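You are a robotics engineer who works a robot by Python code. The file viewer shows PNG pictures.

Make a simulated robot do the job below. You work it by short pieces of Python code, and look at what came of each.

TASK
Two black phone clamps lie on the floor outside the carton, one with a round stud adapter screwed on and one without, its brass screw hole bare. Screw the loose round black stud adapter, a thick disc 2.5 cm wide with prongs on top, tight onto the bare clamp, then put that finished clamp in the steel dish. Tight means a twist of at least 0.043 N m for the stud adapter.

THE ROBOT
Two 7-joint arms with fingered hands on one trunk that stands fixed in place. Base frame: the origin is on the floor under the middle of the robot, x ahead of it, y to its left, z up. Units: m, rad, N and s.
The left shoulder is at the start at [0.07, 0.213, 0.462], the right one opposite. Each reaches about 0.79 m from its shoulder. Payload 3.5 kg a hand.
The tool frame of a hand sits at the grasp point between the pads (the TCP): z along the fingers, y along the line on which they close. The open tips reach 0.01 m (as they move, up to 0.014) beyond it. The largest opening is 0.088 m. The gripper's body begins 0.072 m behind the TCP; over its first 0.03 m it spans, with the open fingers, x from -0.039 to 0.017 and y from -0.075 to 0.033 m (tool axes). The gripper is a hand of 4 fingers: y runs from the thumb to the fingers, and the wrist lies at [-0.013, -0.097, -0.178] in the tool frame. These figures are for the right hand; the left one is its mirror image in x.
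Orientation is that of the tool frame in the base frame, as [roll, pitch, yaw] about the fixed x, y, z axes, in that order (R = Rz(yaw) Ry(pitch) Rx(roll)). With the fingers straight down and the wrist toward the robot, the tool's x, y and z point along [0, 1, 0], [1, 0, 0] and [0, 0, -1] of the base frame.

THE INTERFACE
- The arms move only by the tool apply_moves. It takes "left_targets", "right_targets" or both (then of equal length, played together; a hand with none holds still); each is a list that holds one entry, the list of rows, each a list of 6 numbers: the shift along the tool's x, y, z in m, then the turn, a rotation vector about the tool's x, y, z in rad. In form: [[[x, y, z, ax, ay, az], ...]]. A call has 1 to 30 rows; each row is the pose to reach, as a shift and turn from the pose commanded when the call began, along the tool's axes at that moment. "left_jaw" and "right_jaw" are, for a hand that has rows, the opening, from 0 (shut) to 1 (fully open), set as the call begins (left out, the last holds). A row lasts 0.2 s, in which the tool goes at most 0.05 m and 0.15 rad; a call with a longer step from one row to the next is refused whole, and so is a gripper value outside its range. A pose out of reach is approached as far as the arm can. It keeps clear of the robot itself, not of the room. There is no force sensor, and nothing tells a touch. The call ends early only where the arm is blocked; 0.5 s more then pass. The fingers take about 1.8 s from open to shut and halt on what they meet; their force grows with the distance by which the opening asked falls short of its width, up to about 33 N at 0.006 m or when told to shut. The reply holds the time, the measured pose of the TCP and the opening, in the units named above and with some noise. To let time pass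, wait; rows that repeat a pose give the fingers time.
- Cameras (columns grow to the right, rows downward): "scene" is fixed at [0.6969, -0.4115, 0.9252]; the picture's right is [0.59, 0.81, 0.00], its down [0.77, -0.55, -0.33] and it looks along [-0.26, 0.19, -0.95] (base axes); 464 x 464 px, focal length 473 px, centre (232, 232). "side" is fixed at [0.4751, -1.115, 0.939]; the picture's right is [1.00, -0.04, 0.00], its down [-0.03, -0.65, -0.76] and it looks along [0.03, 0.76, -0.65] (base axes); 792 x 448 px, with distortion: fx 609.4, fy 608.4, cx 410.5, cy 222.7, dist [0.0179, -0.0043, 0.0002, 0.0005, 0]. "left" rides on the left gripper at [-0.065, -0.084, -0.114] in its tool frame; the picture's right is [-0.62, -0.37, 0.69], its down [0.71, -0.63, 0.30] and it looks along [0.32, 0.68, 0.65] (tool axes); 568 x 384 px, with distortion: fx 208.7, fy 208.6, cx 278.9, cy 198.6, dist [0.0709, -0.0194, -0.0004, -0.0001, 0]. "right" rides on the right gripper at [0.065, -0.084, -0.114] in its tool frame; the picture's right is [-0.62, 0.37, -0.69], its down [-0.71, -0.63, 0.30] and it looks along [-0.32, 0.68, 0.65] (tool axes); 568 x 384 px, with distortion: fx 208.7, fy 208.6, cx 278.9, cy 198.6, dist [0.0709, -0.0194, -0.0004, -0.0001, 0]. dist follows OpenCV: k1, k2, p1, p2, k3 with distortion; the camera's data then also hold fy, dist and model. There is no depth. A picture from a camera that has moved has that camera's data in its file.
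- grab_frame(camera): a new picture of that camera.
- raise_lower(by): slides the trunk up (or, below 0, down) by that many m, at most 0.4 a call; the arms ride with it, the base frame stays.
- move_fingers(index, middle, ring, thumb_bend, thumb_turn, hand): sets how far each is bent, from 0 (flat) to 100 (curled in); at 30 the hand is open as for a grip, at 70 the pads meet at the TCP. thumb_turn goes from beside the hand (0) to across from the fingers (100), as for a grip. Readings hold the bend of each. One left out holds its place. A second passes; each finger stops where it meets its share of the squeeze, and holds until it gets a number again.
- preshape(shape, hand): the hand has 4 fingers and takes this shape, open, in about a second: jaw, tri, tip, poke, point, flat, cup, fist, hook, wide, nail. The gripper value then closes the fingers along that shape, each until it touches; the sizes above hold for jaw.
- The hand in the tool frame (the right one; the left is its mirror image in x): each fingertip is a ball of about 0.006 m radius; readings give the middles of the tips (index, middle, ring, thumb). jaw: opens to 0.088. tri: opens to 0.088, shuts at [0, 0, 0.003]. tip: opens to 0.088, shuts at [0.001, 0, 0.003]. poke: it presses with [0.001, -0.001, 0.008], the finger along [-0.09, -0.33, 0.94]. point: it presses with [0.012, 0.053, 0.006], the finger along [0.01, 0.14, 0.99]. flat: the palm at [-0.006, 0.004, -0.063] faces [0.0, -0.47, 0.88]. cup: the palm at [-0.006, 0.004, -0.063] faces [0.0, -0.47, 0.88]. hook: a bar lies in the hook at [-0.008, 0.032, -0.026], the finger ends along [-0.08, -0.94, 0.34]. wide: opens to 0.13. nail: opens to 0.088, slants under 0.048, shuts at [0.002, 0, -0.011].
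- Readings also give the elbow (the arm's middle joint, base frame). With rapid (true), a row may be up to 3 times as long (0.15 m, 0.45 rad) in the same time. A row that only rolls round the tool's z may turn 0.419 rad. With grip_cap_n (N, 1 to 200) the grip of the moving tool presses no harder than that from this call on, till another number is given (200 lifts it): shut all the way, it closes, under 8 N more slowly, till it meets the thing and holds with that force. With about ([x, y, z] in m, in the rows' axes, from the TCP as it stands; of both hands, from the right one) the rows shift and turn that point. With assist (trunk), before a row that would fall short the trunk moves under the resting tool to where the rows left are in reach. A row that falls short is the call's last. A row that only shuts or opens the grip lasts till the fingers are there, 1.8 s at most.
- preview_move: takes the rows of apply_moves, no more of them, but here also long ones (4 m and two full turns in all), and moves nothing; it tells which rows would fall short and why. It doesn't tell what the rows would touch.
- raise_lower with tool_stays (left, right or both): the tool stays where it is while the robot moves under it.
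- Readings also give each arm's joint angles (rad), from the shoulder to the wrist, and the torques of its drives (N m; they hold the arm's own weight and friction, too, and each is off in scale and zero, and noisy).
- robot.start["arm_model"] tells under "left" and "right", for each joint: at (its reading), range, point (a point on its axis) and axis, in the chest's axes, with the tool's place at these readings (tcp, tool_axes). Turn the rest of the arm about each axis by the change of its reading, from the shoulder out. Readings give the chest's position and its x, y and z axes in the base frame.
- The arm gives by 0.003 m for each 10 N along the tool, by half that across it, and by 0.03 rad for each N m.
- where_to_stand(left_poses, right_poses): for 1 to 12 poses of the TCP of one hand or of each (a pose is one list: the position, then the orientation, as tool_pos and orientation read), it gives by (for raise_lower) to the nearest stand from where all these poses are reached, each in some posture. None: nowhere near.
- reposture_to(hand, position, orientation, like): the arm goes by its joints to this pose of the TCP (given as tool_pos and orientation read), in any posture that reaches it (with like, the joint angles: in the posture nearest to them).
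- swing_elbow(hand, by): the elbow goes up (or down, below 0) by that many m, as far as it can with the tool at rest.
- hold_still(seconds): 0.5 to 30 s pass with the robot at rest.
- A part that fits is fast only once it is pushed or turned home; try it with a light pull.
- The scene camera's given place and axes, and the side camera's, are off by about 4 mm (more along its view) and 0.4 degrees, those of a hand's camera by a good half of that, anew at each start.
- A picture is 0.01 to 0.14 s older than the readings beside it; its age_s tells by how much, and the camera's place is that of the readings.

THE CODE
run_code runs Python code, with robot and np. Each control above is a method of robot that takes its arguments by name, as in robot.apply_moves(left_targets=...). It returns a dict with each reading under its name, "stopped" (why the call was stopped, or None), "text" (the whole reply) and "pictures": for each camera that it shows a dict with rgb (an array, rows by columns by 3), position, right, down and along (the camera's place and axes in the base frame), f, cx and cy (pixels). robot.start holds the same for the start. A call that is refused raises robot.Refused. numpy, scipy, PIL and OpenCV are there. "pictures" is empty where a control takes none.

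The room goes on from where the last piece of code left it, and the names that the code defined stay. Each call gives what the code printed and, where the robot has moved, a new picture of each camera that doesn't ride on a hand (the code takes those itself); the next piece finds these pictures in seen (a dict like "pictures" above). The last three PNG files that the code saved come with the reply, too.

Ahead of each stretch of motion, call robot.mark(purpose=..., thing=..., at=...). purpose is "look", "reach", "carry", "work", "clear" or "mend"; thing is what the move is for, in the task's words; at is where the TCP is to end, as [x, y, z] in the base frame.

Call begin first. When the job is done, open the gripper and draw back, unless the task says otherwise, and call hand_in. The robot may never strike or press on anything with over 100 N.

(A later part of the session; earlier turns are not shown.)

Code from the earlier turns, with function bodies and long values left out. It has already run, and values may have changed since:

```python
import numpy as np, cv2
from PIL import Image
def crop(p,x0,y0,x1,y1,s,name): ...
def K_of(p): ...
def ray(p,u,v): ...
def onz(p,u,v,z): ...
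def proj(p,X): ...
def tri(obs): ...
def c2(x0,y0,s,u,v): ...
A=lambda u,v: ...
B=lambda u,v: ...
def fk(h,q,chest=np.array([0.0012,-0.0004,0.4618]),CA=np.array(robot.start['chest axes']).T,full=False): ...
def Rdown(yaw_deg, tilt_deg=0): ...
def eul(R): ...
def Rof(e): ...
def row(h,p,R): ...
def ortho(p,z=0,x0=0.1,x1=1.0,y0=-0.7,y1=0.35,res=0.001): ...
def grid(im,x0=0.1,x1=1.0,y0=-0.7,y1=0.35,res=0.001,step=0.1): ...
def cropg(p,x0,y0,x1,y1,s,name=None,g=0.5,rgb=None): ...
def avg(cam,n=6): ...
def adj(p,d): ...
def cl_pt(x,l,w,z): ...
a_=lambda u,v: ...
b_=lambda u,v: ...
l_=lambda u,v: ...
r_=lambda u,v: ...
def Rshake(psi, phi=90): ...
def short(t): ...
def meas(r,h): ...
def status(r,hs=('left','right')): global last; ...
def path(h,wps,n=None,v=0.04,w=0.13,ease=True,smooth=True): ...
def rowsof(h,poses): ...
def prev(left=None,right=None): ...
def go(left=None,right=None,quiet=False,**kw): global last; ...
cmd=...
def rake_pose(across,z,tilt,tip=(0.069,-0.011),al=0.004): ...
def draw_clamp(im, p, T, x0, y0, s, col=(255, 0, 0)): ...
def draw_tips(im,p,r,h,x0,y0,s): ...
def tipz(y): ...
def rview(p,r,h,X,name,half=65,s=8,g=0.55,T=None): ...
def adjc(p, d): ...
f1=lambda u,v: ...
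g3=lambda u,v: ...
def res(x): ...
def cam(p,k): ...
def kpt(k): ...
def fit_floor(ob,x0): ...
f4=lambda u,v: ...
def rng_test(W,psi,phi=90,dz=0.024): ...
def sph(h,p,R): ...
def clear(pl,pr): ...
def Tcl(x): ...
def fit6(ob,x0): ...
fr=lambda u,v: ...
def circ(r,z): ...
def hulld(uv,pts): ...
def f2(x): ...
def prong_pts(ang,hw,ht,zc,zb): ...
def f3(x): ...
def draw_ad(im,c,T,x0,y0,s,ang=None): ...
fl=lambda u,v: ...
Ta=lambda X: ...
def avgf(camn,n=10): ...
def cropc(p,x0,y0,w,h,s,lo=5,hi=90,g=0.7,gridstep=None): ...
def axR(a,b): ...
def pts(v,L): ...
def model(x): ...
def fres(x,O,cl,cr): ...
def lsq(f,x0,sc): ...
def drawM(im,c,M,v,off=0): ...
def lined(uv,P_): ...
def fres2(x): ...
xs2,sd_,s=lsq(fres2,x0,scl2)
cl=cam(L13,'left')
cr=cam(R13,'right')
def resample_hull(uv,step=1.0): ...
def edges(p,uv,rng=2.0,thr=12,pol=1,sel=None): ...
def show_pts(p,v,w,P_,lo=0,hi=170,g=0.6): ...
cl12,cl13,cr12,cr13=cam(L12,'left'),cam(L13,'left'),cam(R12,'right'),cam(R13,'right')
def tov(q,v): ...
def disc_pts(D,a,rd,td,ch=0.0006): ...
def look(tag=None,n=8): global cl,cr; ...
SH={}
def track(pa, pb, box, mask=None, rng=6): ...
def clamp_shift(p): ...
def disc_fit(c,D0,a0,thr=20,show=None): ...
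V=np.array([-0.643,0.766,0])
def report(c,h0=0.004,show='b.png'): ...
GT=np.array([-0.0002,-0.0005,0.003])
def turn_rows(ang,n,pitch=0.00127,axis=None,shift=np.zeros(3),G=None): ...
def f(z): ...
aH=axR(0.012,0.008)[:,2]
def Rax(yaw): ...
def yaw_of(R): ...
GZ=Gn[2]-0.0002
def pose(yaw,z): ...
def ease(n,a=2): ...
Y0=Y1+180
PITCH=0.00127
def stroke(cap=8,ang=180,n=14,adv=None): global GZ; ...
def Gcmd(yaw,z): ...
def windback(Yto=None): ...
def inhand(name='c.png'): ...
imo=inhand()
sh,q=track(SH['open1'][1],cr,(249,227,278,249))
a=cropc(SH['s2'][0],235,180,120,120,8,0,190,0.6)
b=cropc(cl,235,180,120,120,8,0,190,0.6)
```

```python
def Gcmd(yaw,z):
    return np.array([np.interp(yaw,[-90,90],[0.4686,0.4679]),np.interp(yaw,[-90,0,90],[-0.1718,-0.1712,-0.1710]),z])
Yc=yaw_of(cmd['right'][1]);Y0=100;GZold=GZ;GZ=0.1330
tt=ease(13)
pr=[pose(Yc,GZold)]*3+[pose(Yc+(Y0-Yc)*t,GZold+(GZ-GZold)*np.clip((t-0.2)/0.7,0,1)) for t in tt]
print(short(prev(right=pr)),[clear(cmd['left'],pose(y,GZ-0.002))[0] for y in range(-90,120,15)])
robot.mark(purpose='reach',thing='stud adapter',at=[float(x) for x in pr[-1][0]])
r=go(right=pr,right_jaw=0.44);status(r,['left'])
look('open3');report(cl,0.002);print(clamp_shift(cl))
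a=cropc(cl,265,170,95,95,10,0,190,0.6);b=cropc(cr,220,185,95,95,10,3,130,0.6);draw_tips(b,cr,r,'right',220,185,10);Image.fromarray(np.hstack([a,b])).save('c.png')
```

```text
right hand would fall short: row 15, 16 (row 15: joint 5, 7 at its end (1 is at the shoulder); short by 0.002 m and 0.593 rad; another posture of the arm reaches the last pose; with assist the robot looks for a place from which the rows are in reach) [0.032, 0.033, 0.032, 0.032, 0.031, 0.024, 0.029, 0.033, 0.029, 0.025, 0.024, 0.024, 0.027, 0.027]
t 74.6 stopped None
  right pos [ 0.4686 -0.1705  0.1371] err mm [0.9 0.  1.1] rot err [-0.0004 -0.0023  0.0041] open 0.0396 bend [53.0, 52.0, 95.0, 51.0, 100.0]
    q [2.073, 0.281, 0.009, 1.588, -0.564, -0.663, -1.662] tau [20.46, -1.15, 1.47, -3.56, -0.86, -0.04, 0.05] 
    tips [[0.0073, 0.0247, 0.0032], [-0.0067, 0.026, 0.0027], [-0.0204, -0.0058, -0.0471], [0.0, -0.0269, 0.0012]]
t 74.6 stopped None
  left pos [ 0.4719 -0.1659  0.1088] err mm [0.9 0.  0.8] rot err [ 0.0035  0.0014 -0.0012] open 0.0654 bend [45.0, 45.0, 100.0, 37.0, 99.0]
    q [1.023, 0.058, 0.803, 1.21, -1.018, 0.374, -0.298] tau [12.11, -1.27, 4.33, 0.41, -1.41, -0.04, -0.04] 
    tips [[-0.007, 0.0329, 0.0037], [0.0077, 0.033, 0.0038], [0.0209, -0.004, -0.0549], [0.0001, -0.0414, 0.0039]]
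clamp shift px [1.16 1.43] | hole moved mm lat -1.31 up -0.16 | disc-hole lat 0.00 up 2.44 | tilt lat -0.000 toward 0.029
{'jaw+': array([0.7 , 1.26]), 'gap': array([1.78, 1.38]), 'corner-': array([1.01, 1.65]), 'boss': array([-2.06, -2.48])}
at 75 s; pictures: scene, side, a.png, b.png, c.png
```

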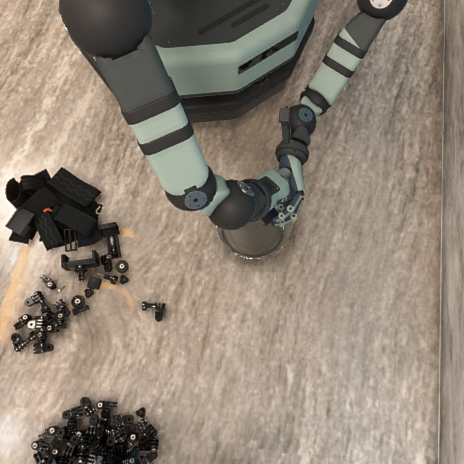

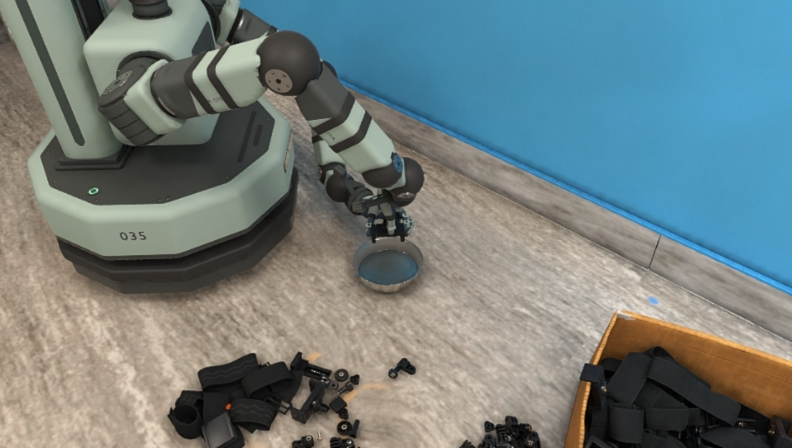

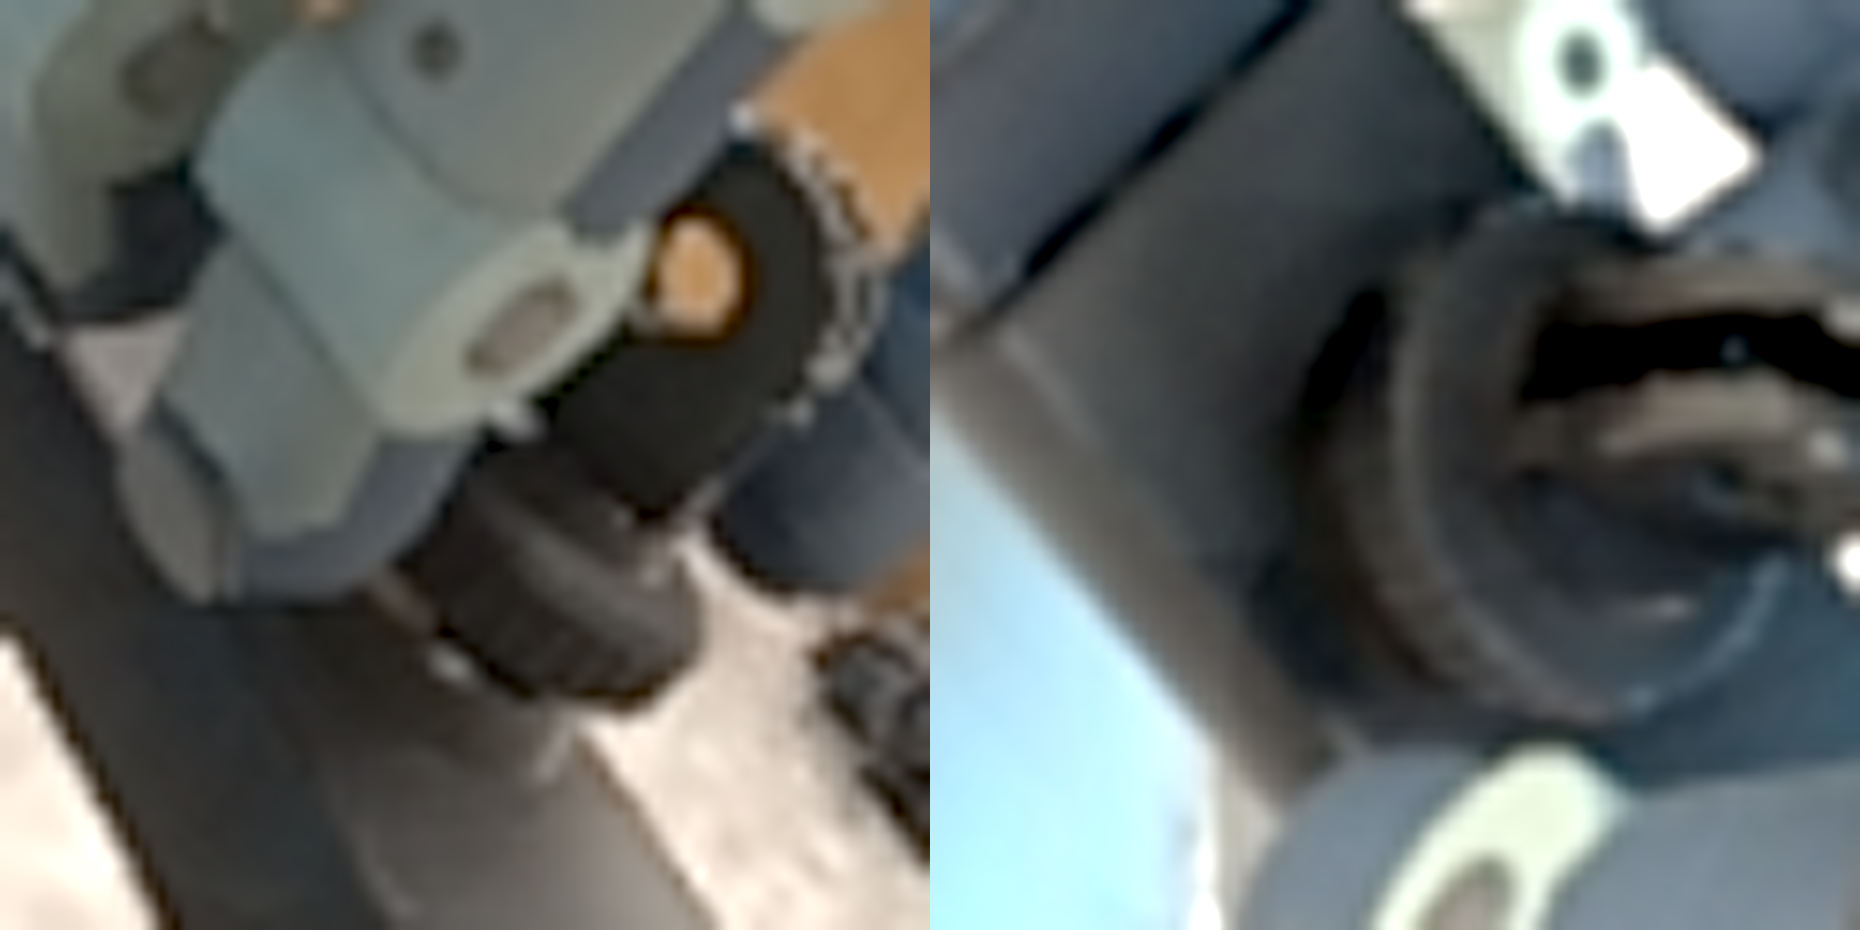

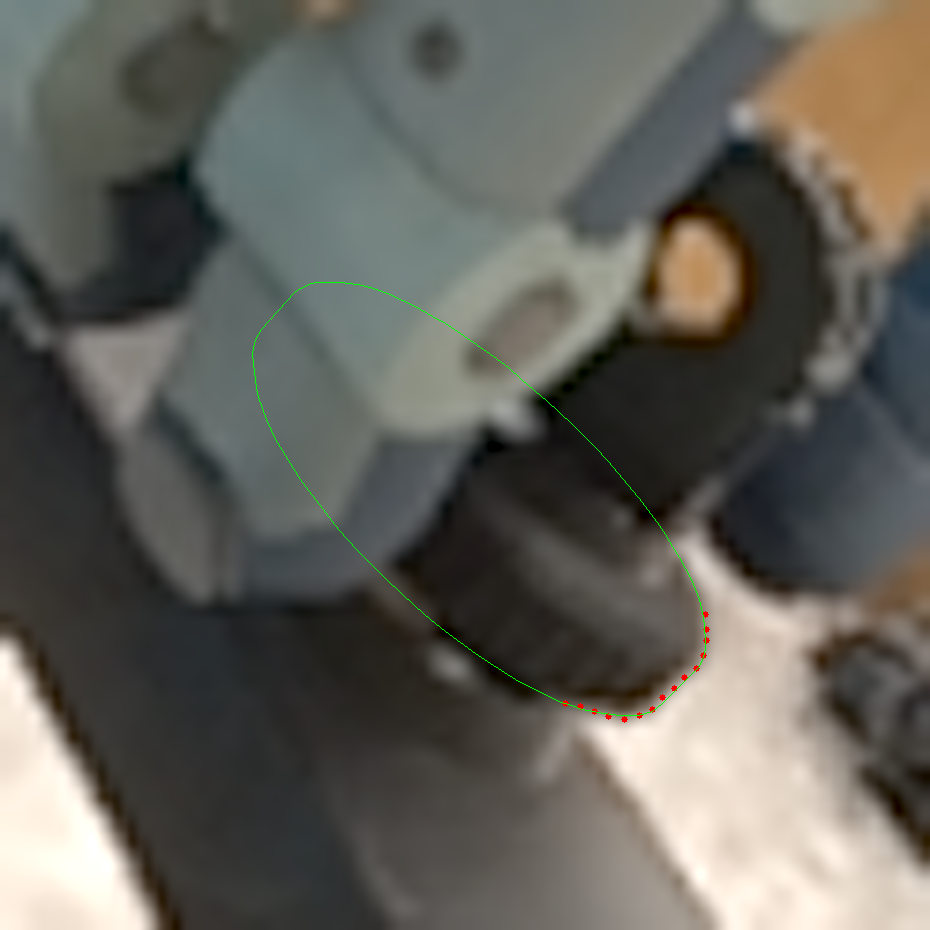

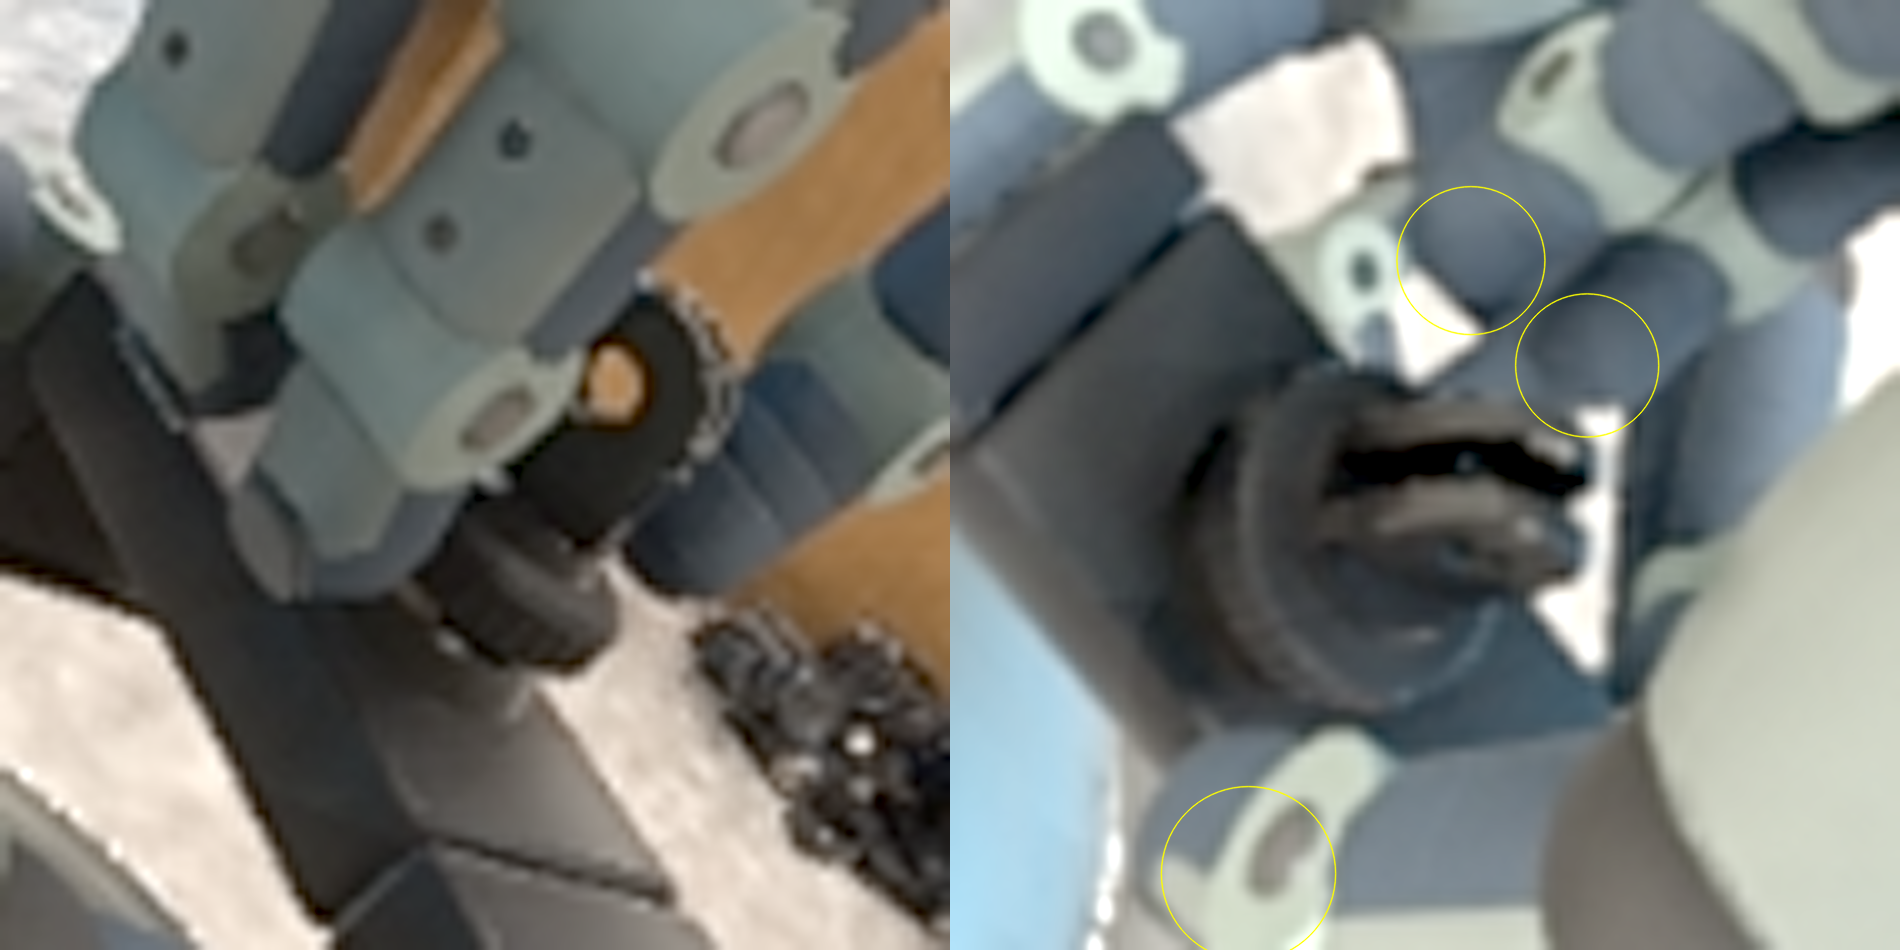

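```python
# disc in the right camera: rim highlight (top chamfer) points
v15=(218,208,15)
dt=pts(v15,[(u-930,w) for u,w in [(1490,225),(1425,290),(1403,380),(1405,480),(1435,580),(1490,660),(1570,705),(1650,700),(1720,660),(1772,575)]])
pm,Rm=meas(last,'right')
def camtool(c):
    # camera in the tool frame, from its nominal mount plus the fitted correction
    p=dict(c);p['position']=np.array([0.065,-0.084,-0.114])
    return p
def tool_cam():
    out=[]
    for c,rr in [(v[1],v[2]) for v in SH.values()]:
        p_,R_=meas(rr,'right');out.append(np.r_[R_.T@(c['position']-p_),R_.T@c['right'],R_.T@c['down'],R_.T@c['along']])
    m=np.mean(out,0);print(m,np.std(out,0))
    return dict(cr,position=m[:3],right=m[3:6],down=m[6:9],along=m[9:12])
CT=tool_cam()
for rr_ in [0.0118,0.012,0.0122]:
    f=lambda z:hulld(proj(CT,z+circ(rr_,0)),dt)/0.4
    z,sd_,s=lsq(f,np.array([0,0,0.003]),np.ones(3)*0.001);print(rr_,z,sd_,np.sqrt(np.mean(s.fun**2)))
for zt in [0.001,0.003,0.005]:
    f=lambda z:hulld(proj(CT,np.r_[z[:2],zt]+circ(z[2],0)),dt)/0.4
    z,sd_,s=lsq(f,np.array([0,0,0.012]),np.ones(3)*0.001);print(zt,z,np.sqrt(np.mean(s.fun**2)))
# left camera: fingertips relative to the disc
c=dict(cl,**{k:cl12[k] for k in ['position','right','down','along']})
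uv=proj(cl12,xs2[:3])[0]+[1.16,1.43];o,rr=ray(cl12,*uv);Hn=o+rr*((xs2[:3]-o)@V)/(rr@V);Dtop=Hn+aH*(0.0024+0.0034)
im=cropc(cl,265,175,85,85,12,0,190,0.6)
for (dx,dy,zt),col in [((0.0,-0.001,0.003),(255,255,0)),((0.0,-0.001,0.006),(0,255,255))]:
    o_=Dtop-Rm@[dx,dy,zt]
    for i in (0,1,3):
        X=o_+Rm@last['right_fingertips'][i];q=(proj(c,X)[0]-[265,175]+.5)*12;cv2.circle(im,(int(q[0]),int(q[1])),int(0.0055/np.linalg.norm(X-c['position'])*209*12),col,1,cv2.LINE_AA)
Image.fromarray(im).save('a.png')
```

```text
[ 0.0644 -0.0839 -0.1138 -0.6198  0.3663 -0.6941 -0.714  -0.6303  0.3049
 -0.3258  0.6845  0.6522] [0.0007 0.0009 0.0005 0.0008 0.0007 0.0006 0.0007 0.0008 0.0011 0.0009
 0.0008 0.0006]
0.0118 [ 0.0039 -0.0042 -0.0006] [0.0007 0.0008 0.0013] 0.5073889605830812
0.012 [ 0.0028 -0.0029  0.0013] [0.0007 0.0008 0.0014] 0.5073889605830988
0.0122 [ 0.0018 -0.0015  0.0032] [0.0007 0.0008 0.0014] 0.5073889605830865
0.001 [ 0.003  -0.0031  0.012 ] 0.5073889605831072
0.003 [ 0.0019 -0.0017  0.0122] 0.5073889605830778
0.005 [ 0.0008 -0.0002  0.0124] 0.5073889605830892
at 75 s; pictures: a.png
```

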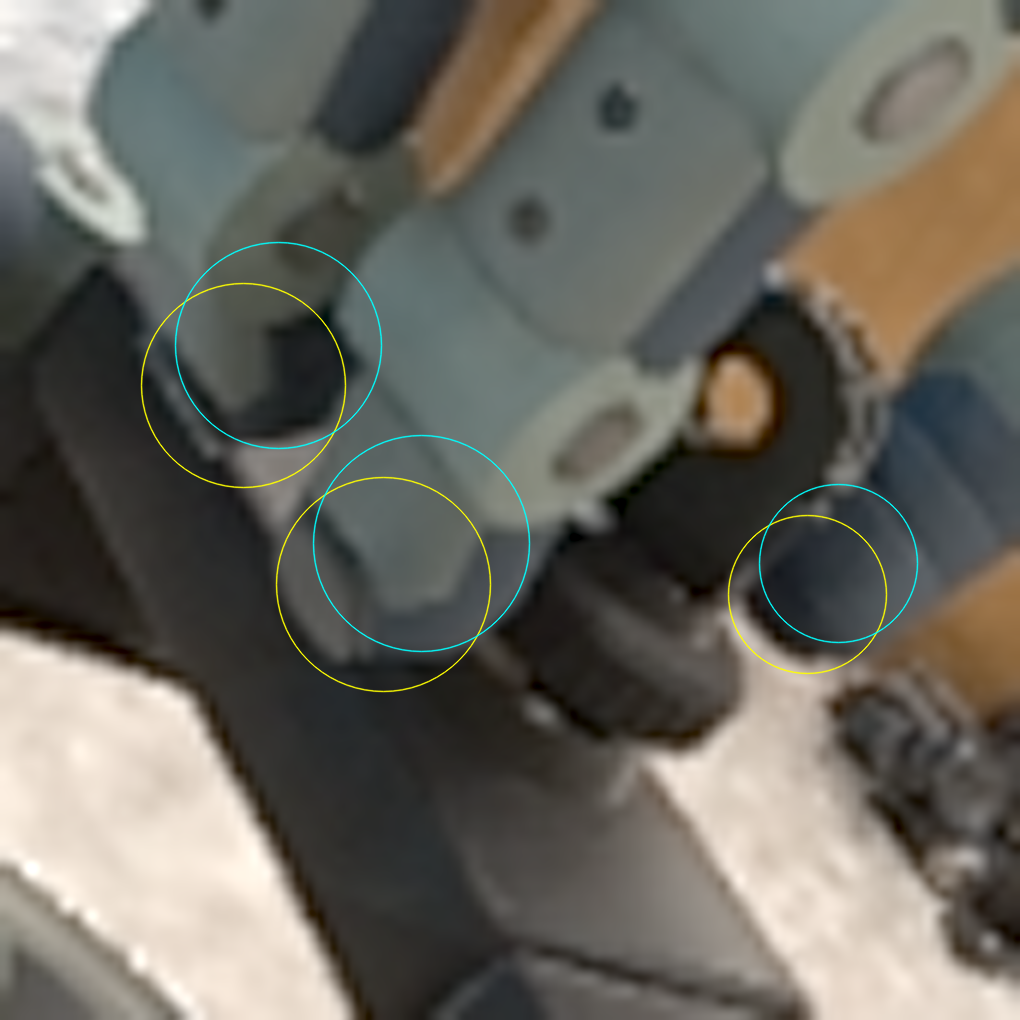

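```python
GT=np.array([0.0005,-0.0005,0.003])
def Gcmd(yaw,z):
    return np.array([np.interp(yaw,[-90,100],[0.4680,0.4672]),np.interp(yaw,[-90,0,90],[-0.1720,-0.1713,-0.1711]),z])
GZ=0.1308
robot.mark(purpose='reach',thing='stud adapter',at=[float(x) for x in pose(Y0,GZ)[0]])
r=go(right=[pose(Y0,GZ)]*7,right_jaw=0.0,grip_cap_n=7.5);status(r,['left'])
look('rim1')
a=cropc(cl,265,170,95,95,10,0,190,0.6);b=cropc(cr,220,185,95,95,10,3,130,0.6);Image.fromarray(np.hstack([a,b])).save('c.png')
print(clamp_shift(cl))
pr=[pose(Y0-190*t,GZ-0.00067*t) for t in ease(18)];print(short(prev(right=pr)))
```

```text
t 76.5 stopped None
  right pos [ 0.4679 -0.1691  0.1351] err mm [0.3 1.4 1.3] rot err [-0.0012 -0.0035 -0.0009] open 0.0189 bend [63.0, 64.0, 98.0, 60.0, 100.0]
    q [2.066, 0.281, 0.01, 1.588, -0.562, -0.654, -1.662] tau [20.58, -0.89, 1.17, -3.52, -0.78, -0.04, 0.07] 
    tips [[0.0079, 0.0142, 0.0017], [-0.0074, 0.0133, 0.0029], [-0.0207, -0.0061, -0.0503], [0.0003, -0.0189, 0.0016]]
t 76.5 stopped None
  left pos [ 0.4718 -0.1662  0.1089] err mm [ 0.8 -0.3  0.9] rot err [ 0.0035  0.0014 -0.0012] open 0.0648 bend [45.0, 45.0, 100.0, 37.0, 99.0]
    q [1.023, 0.056, 0.803, 1.21, -1.018, 0.374, -0.298] tau [12.59, -0.53, 3.9, 0.56, -1.41, 0.05, -0.06] 
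    tips [[-0.007, 0.0329, 0.0037], [0.0077, 0.033, 0.0038], [0.0209, -0.004, -0.0549], [0.0007, -0.0411, 0.0032]]
{'jaw+': array([0.55, 1.04]), 'gap': array([1.51, 1.46]), 'corner-': array([0.55, 1.9 ]), 'boss': array([ 2.36, -7.36])}
right hand would fall short: row 17, 18 (row 17: joint 2, 5 at its end (1 is at the shoulder); short by 0.001 m and 0.977 rad; another posture of the arm reaches the last pose; with assist the robot looks for a place from which the rows are in reach)
at 76 s; pictures: scene, side, a.png, c.png
```

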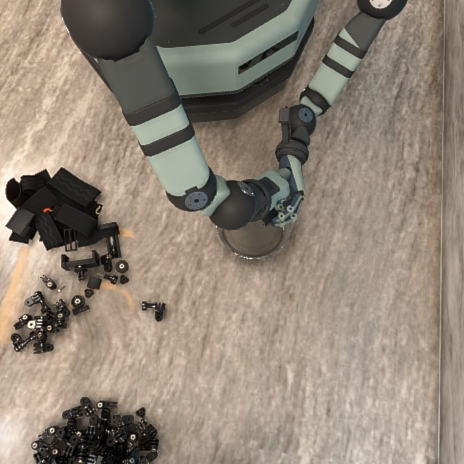

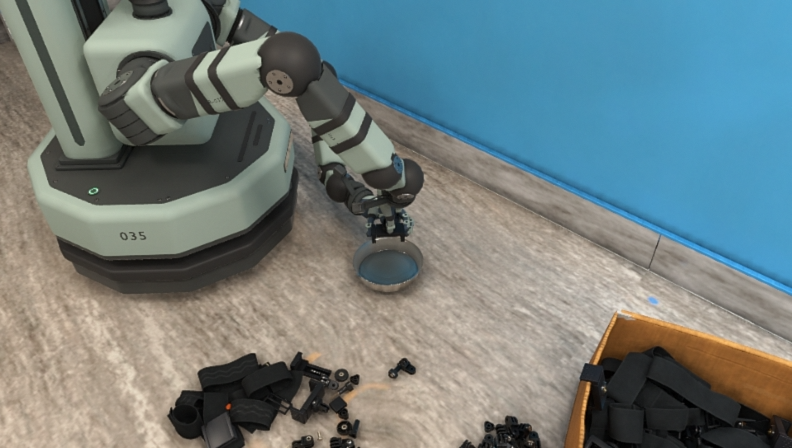

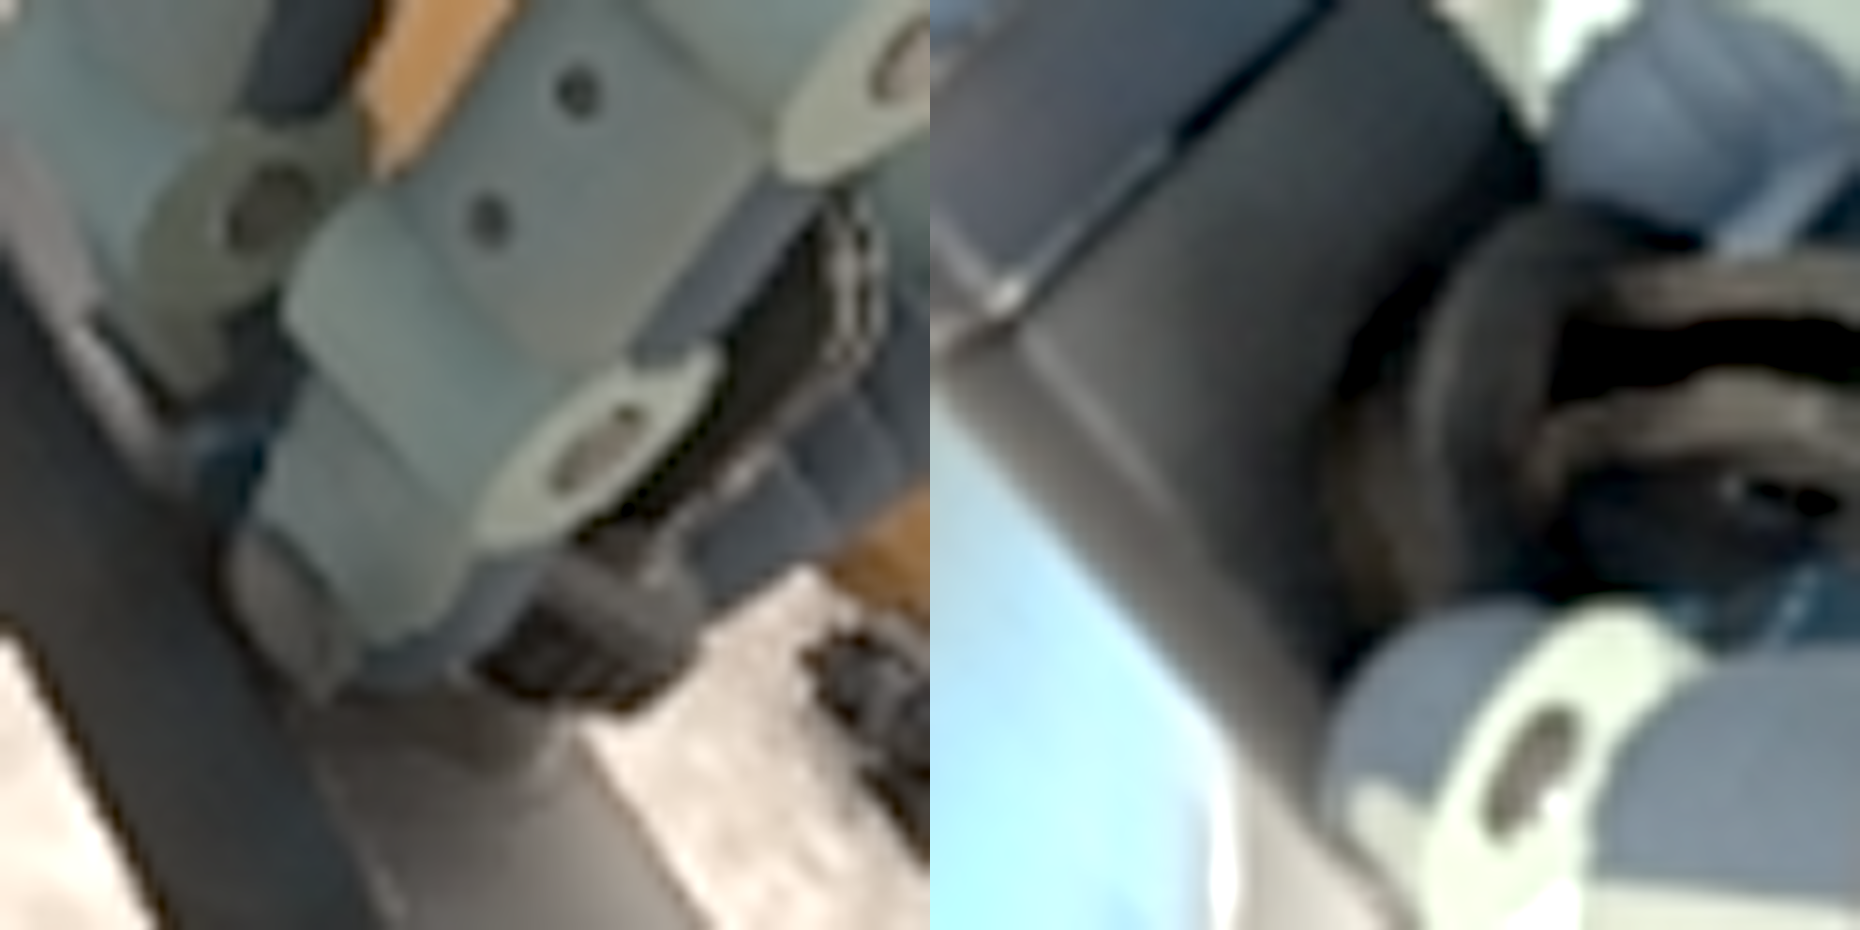

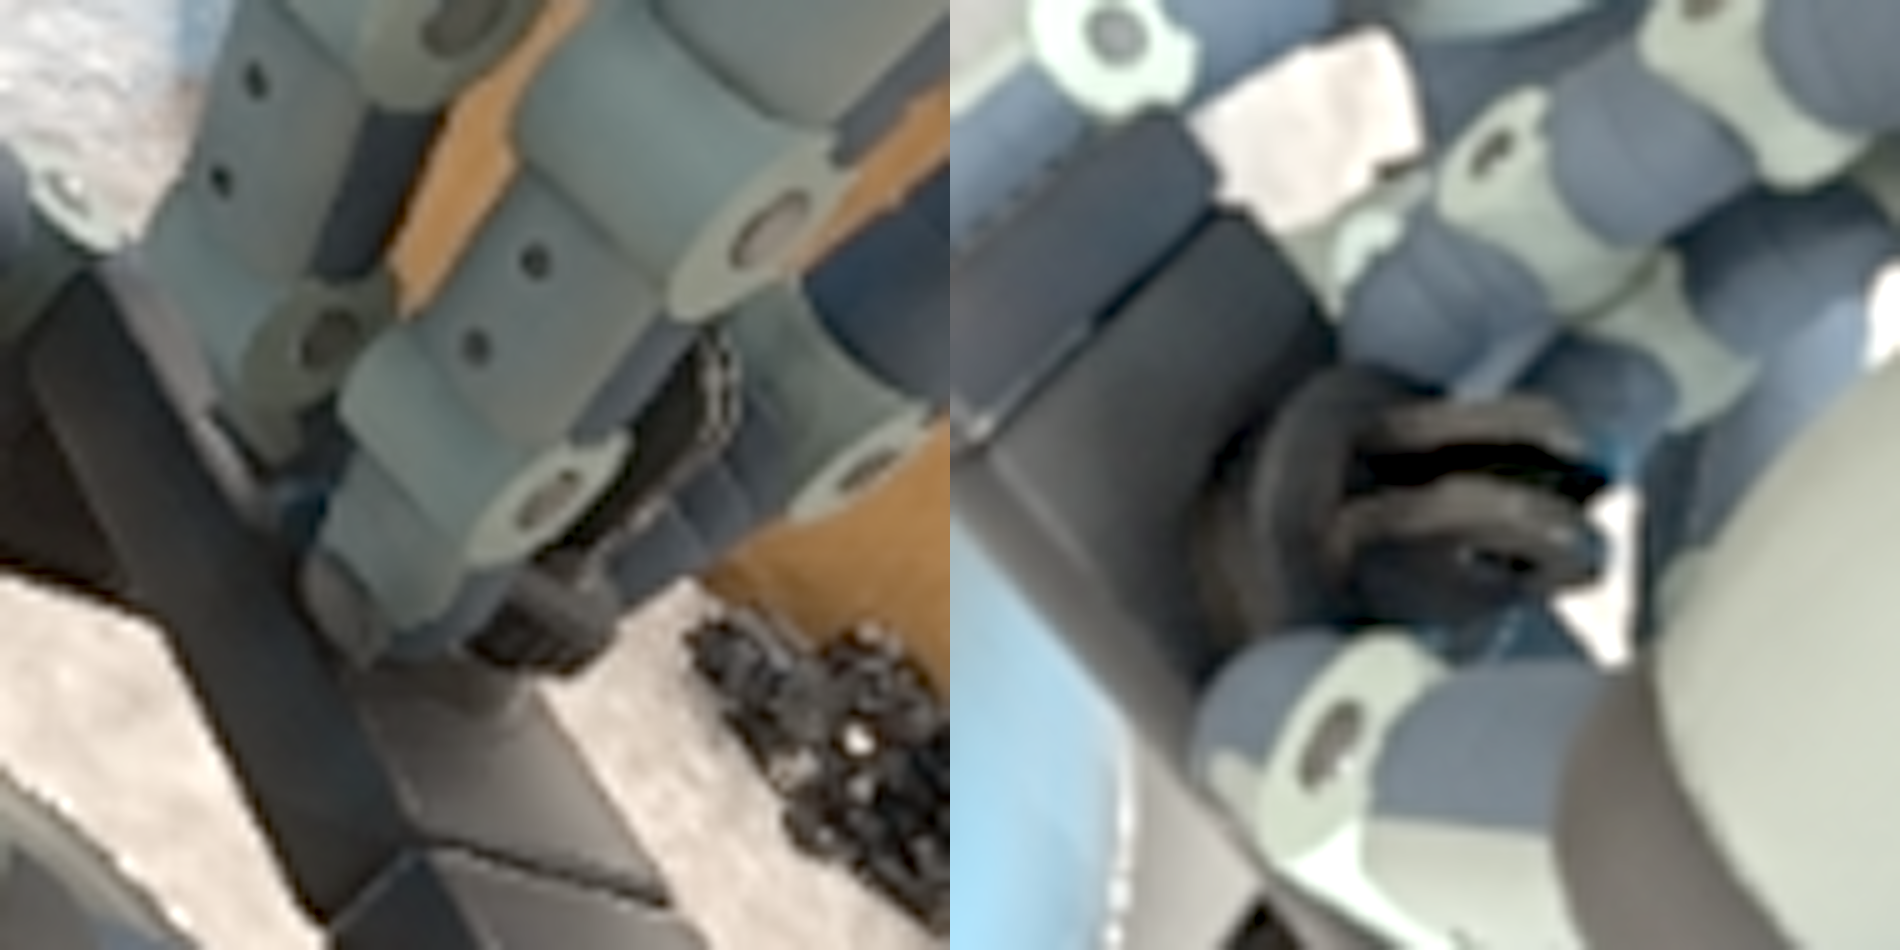

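```python
GT=np.array([0.0007,-0.0015,0.003]);Gc=cmd['right'][0]+cmd['right'][1]@GT;print(Gc)
def Gcmd(yaw,z): return np.array([np.interp(yaw,[-80,100],[Gc[0]+0.0007,Gc[0]]),Gc[1]+0.0004*np.sin(np.radians(100-yaw)),z])
pr=[pose(Y0-179*t,GZ-0.00063*t) for t in ease(18)];t=prev(right=pr);print(short(t))
if t.startswith('every'):
    robot.mark(purpose='work',thing='stud adapter',at=[float(x) for x in pr[-1][0]])
    r=go(right=pr);status(r,['left']);GZ-=0.00063
    look('rim1e');print(clamp_shift(cl))
    a=cropc(cl,265,170,95,95,10,0,190,0.6);b=cropc(cr,220,185,95,95,10,3,130,0.6);Image.fromarray(np.hstack([a,b])).save('c.png')
```

```text
[ 0.4672 -0.1721  0.1308]
every row is in reach
t 80.6 stopped None
  right pos [ 0.4674 -0.1719  0.1344] err mm [-0.1  1.8  1.2] rot err [0.0004 0.0028 0.001 ] open 0.0189 bend [62.0, 64.0, 100.0, 60.0, 100.0]
    q [2.061, -0.182, 0.506, 1.717, 1.073, -0.326, 1.403] tau [20.54, 1.5, 0.71, -2.92, 1.08, 0.04, 0.0] 
    tips [[0.007, 0.0139, 0.0041], [-0.0074, 0.0133, 0.0029], [-0.0209, -0.0037, -0.0544], [-0.001, -0.0188, 0.0021]]
t 80.6 stopped None
  left pos [ 0.4716 -0.166   0.109 ] err mm [ 0.6 -0.1  1. ] rot err [ 0.0035  0.0014 -0.0012] open 0.0648 bend [45.0, 45.0, 100.0, 37.0, 99.0]
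    q [1.025, 0.058, 0.803, 1.215, -1.018, 0.375, -0.3] tau [12.54, -0.48, 4.17, 0.32, -1.32, 0.07, -0.05] 
    tips [[-0.007, 0.0329, 0.0037], [0.0065, 0.0325, 0.0042], [0.0209, -0.004, -0.0549], [0.0007, -0.0411, 0.0032]]
{'jaw+': array([0.89, 1.16]), 'gap': array([2.31, 0.96]), 'corner-': array([1.45, 1.08]), 'boss': array([-0.64, -1.54])}
at 81 s; pictures: scene, side, a.png, c.png
```

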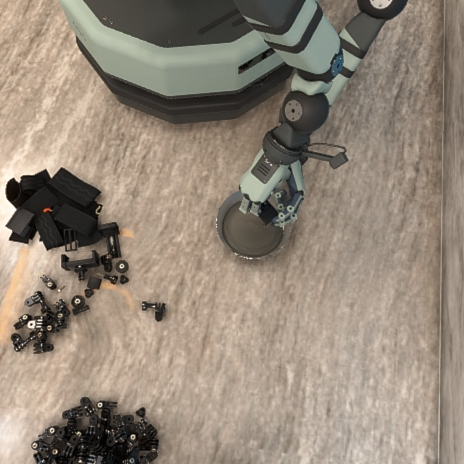

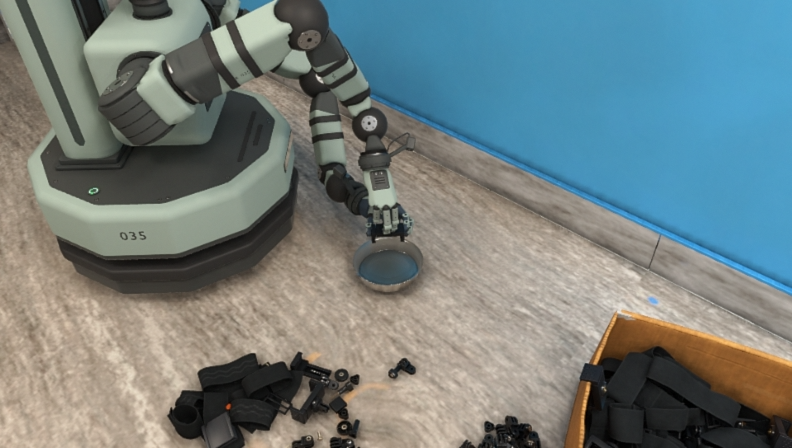

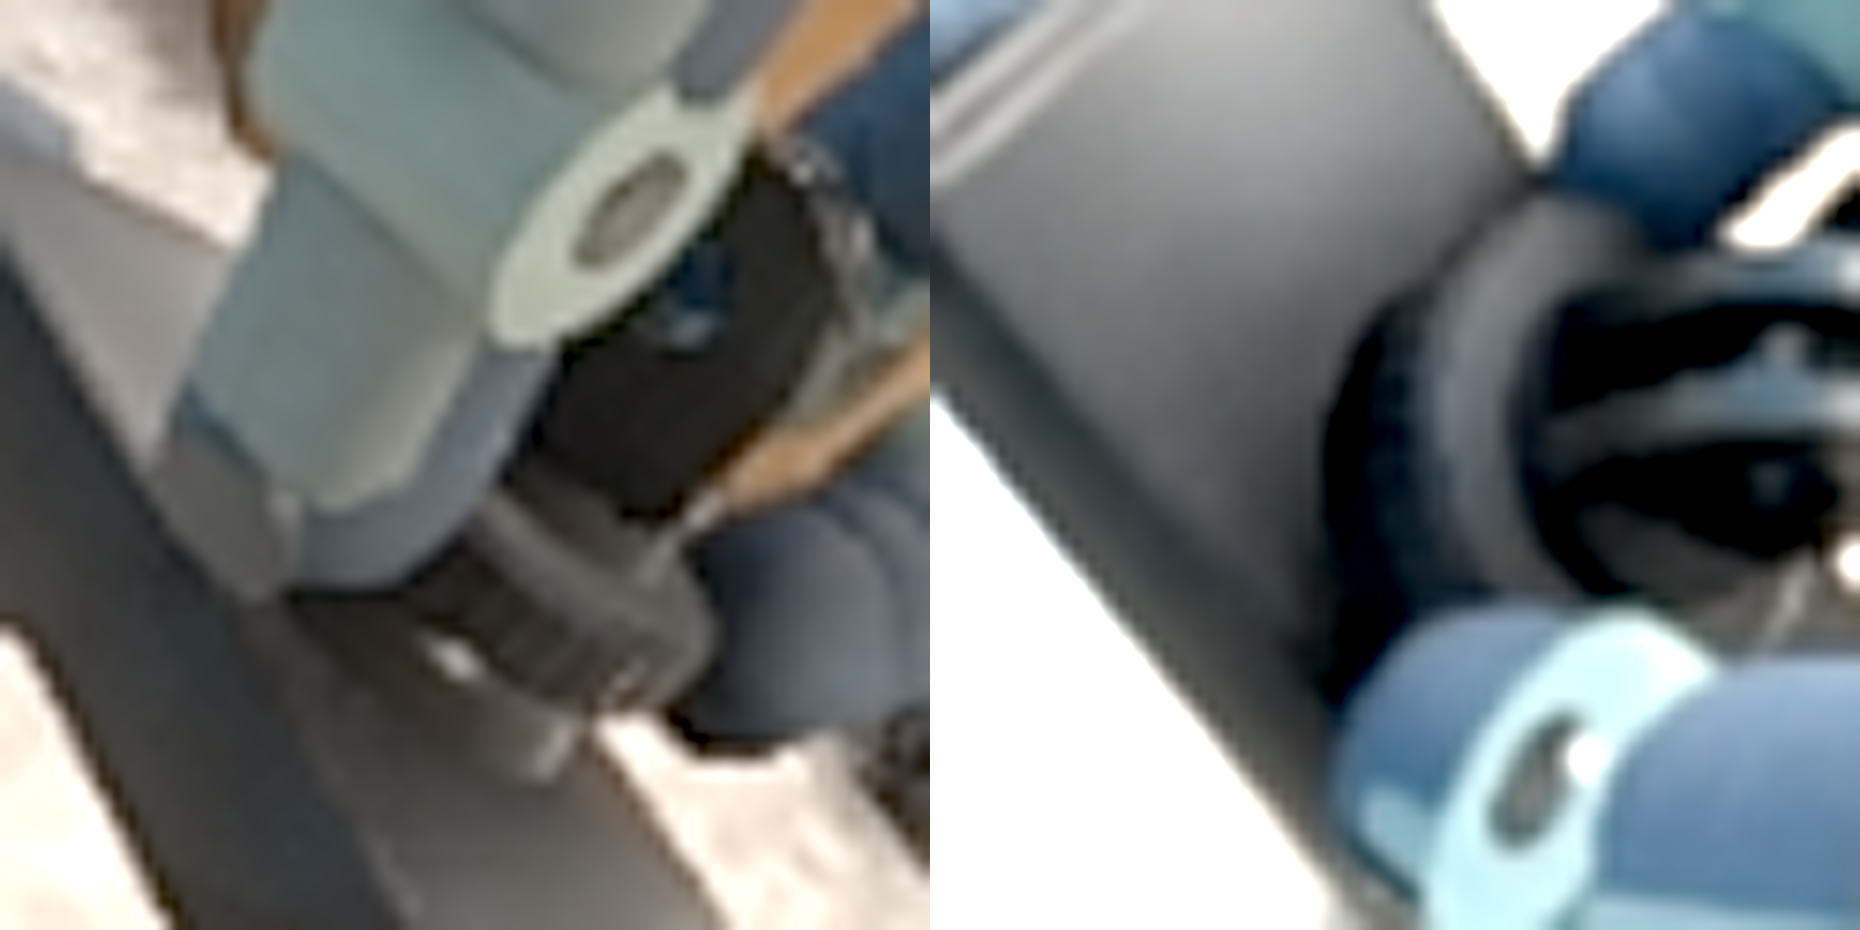

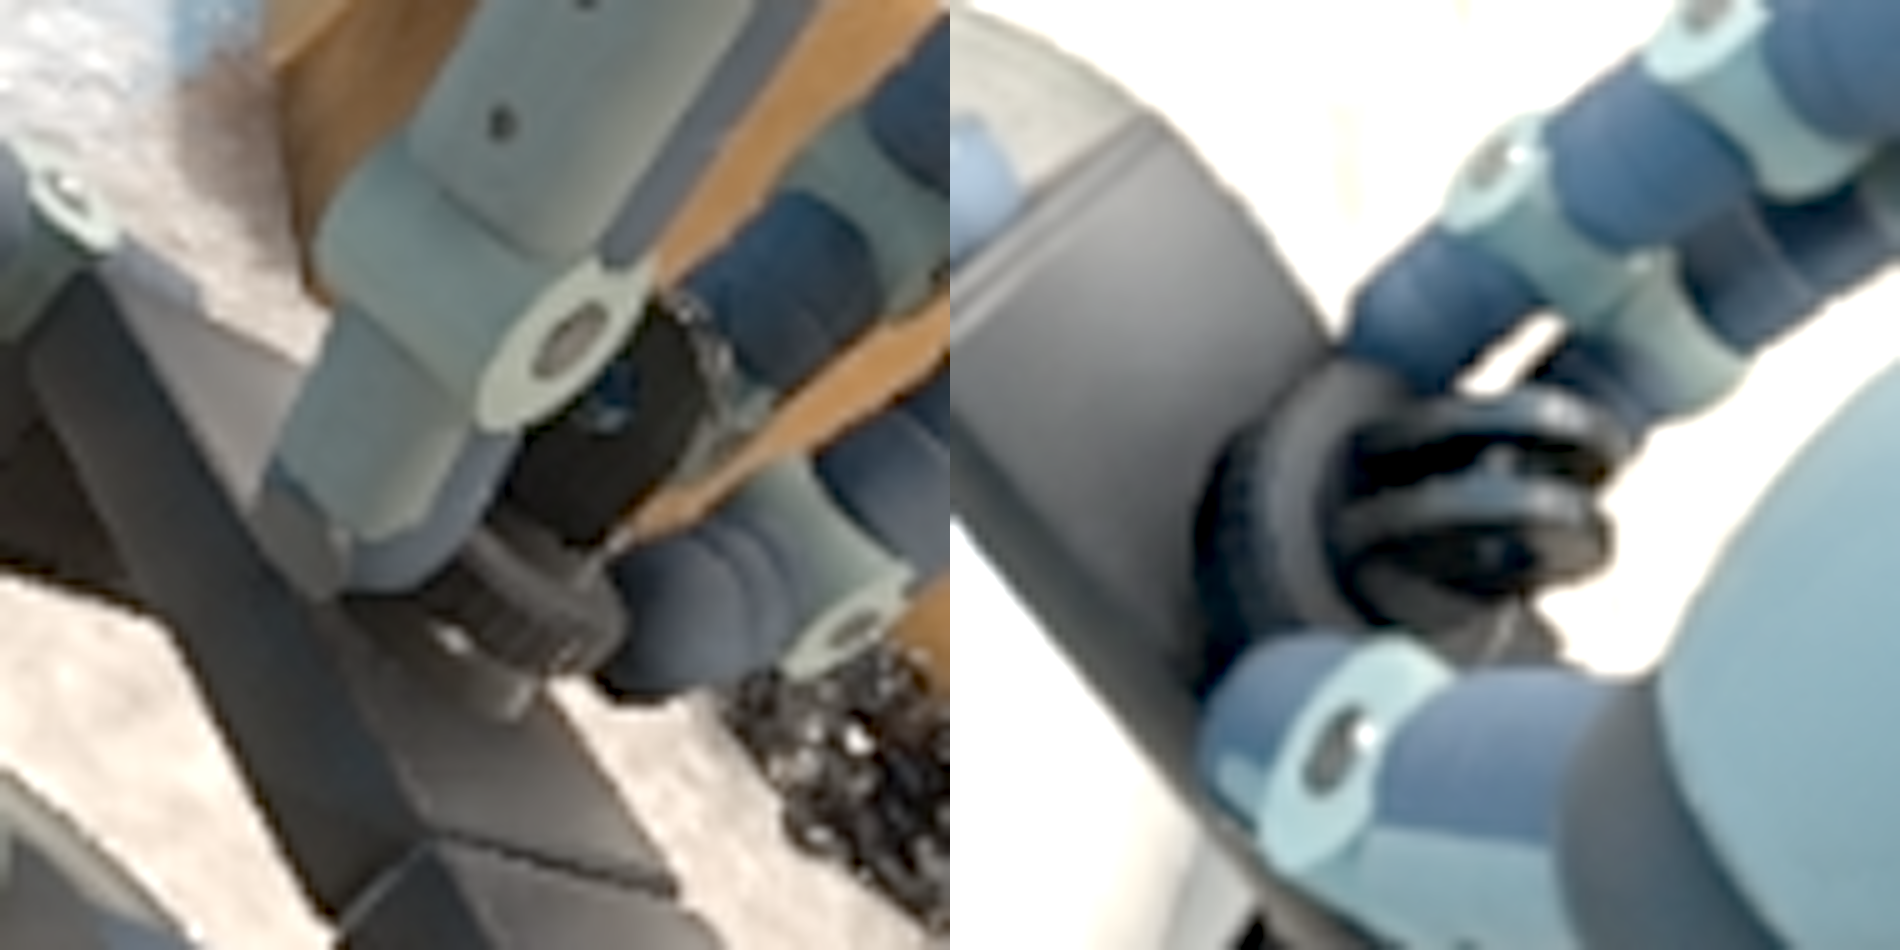

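```python
ax2=np.array([0.69,-0.72]);lt2=np.array([0.72,0.69])
def rel(a,b):
    A,B=SH[a][0],SH[b][0];out={}
    for k,bx in {'jaw+':(252,208,268,230),'gap':(296,250,318,268),'side':(276,238,290,256),'bossR':(308,237,321,245),'prong':(318,210,336,226),'hole':(322,203,333,215),'disc':(312,226,328,238)}.items():
        d,q=track(A,B,bx,rng=3);out[k]=(round(d@ax2*0.72,2),round(d@lt2*0.72,2),round(q,2))
    print(a,'->',b,{k:tuple(float(x) for x in v) for k,v in out.items()})
rel('open3','rim1e');rel('open3','rim1')
Image.fromarray(np.hstack([cropc(SH[k][0],300,195,45,55,14,0,130,0.6) for k in ['open3','rim1','rim1e']])).save('a.png')
```

```text
open3 -> rim1e {'jaw+': (0.18, 0.06, 1.0), 'gap': (0.54, 0.06, 0.97), 'side': (0.31, 0.07, 0.99), 'bossR': (0.24, 0.25, 0.87), 'prong': (-0.57, -0.08, 0.35), 'hole': (-0.85, -2.67, 0.36), 'disc': (-1.59, -1.29, 0.4)}
open3 -> rim1 {'jaw+': (0.08, -0.22, 0.99), 'gap': (-0.18, -0.08, 0.99), 'side': (-0.11, -0.09, 0.99), 'bossR': (-0.2, 0.18, 0.95), 'prong': (2.28, 0.29, 0.29), 'hole': (1.79, 0.74, 0.42), 'disc': (-0.58, -0.19, 0.74)}
at 81 s; pictures: a.png
```

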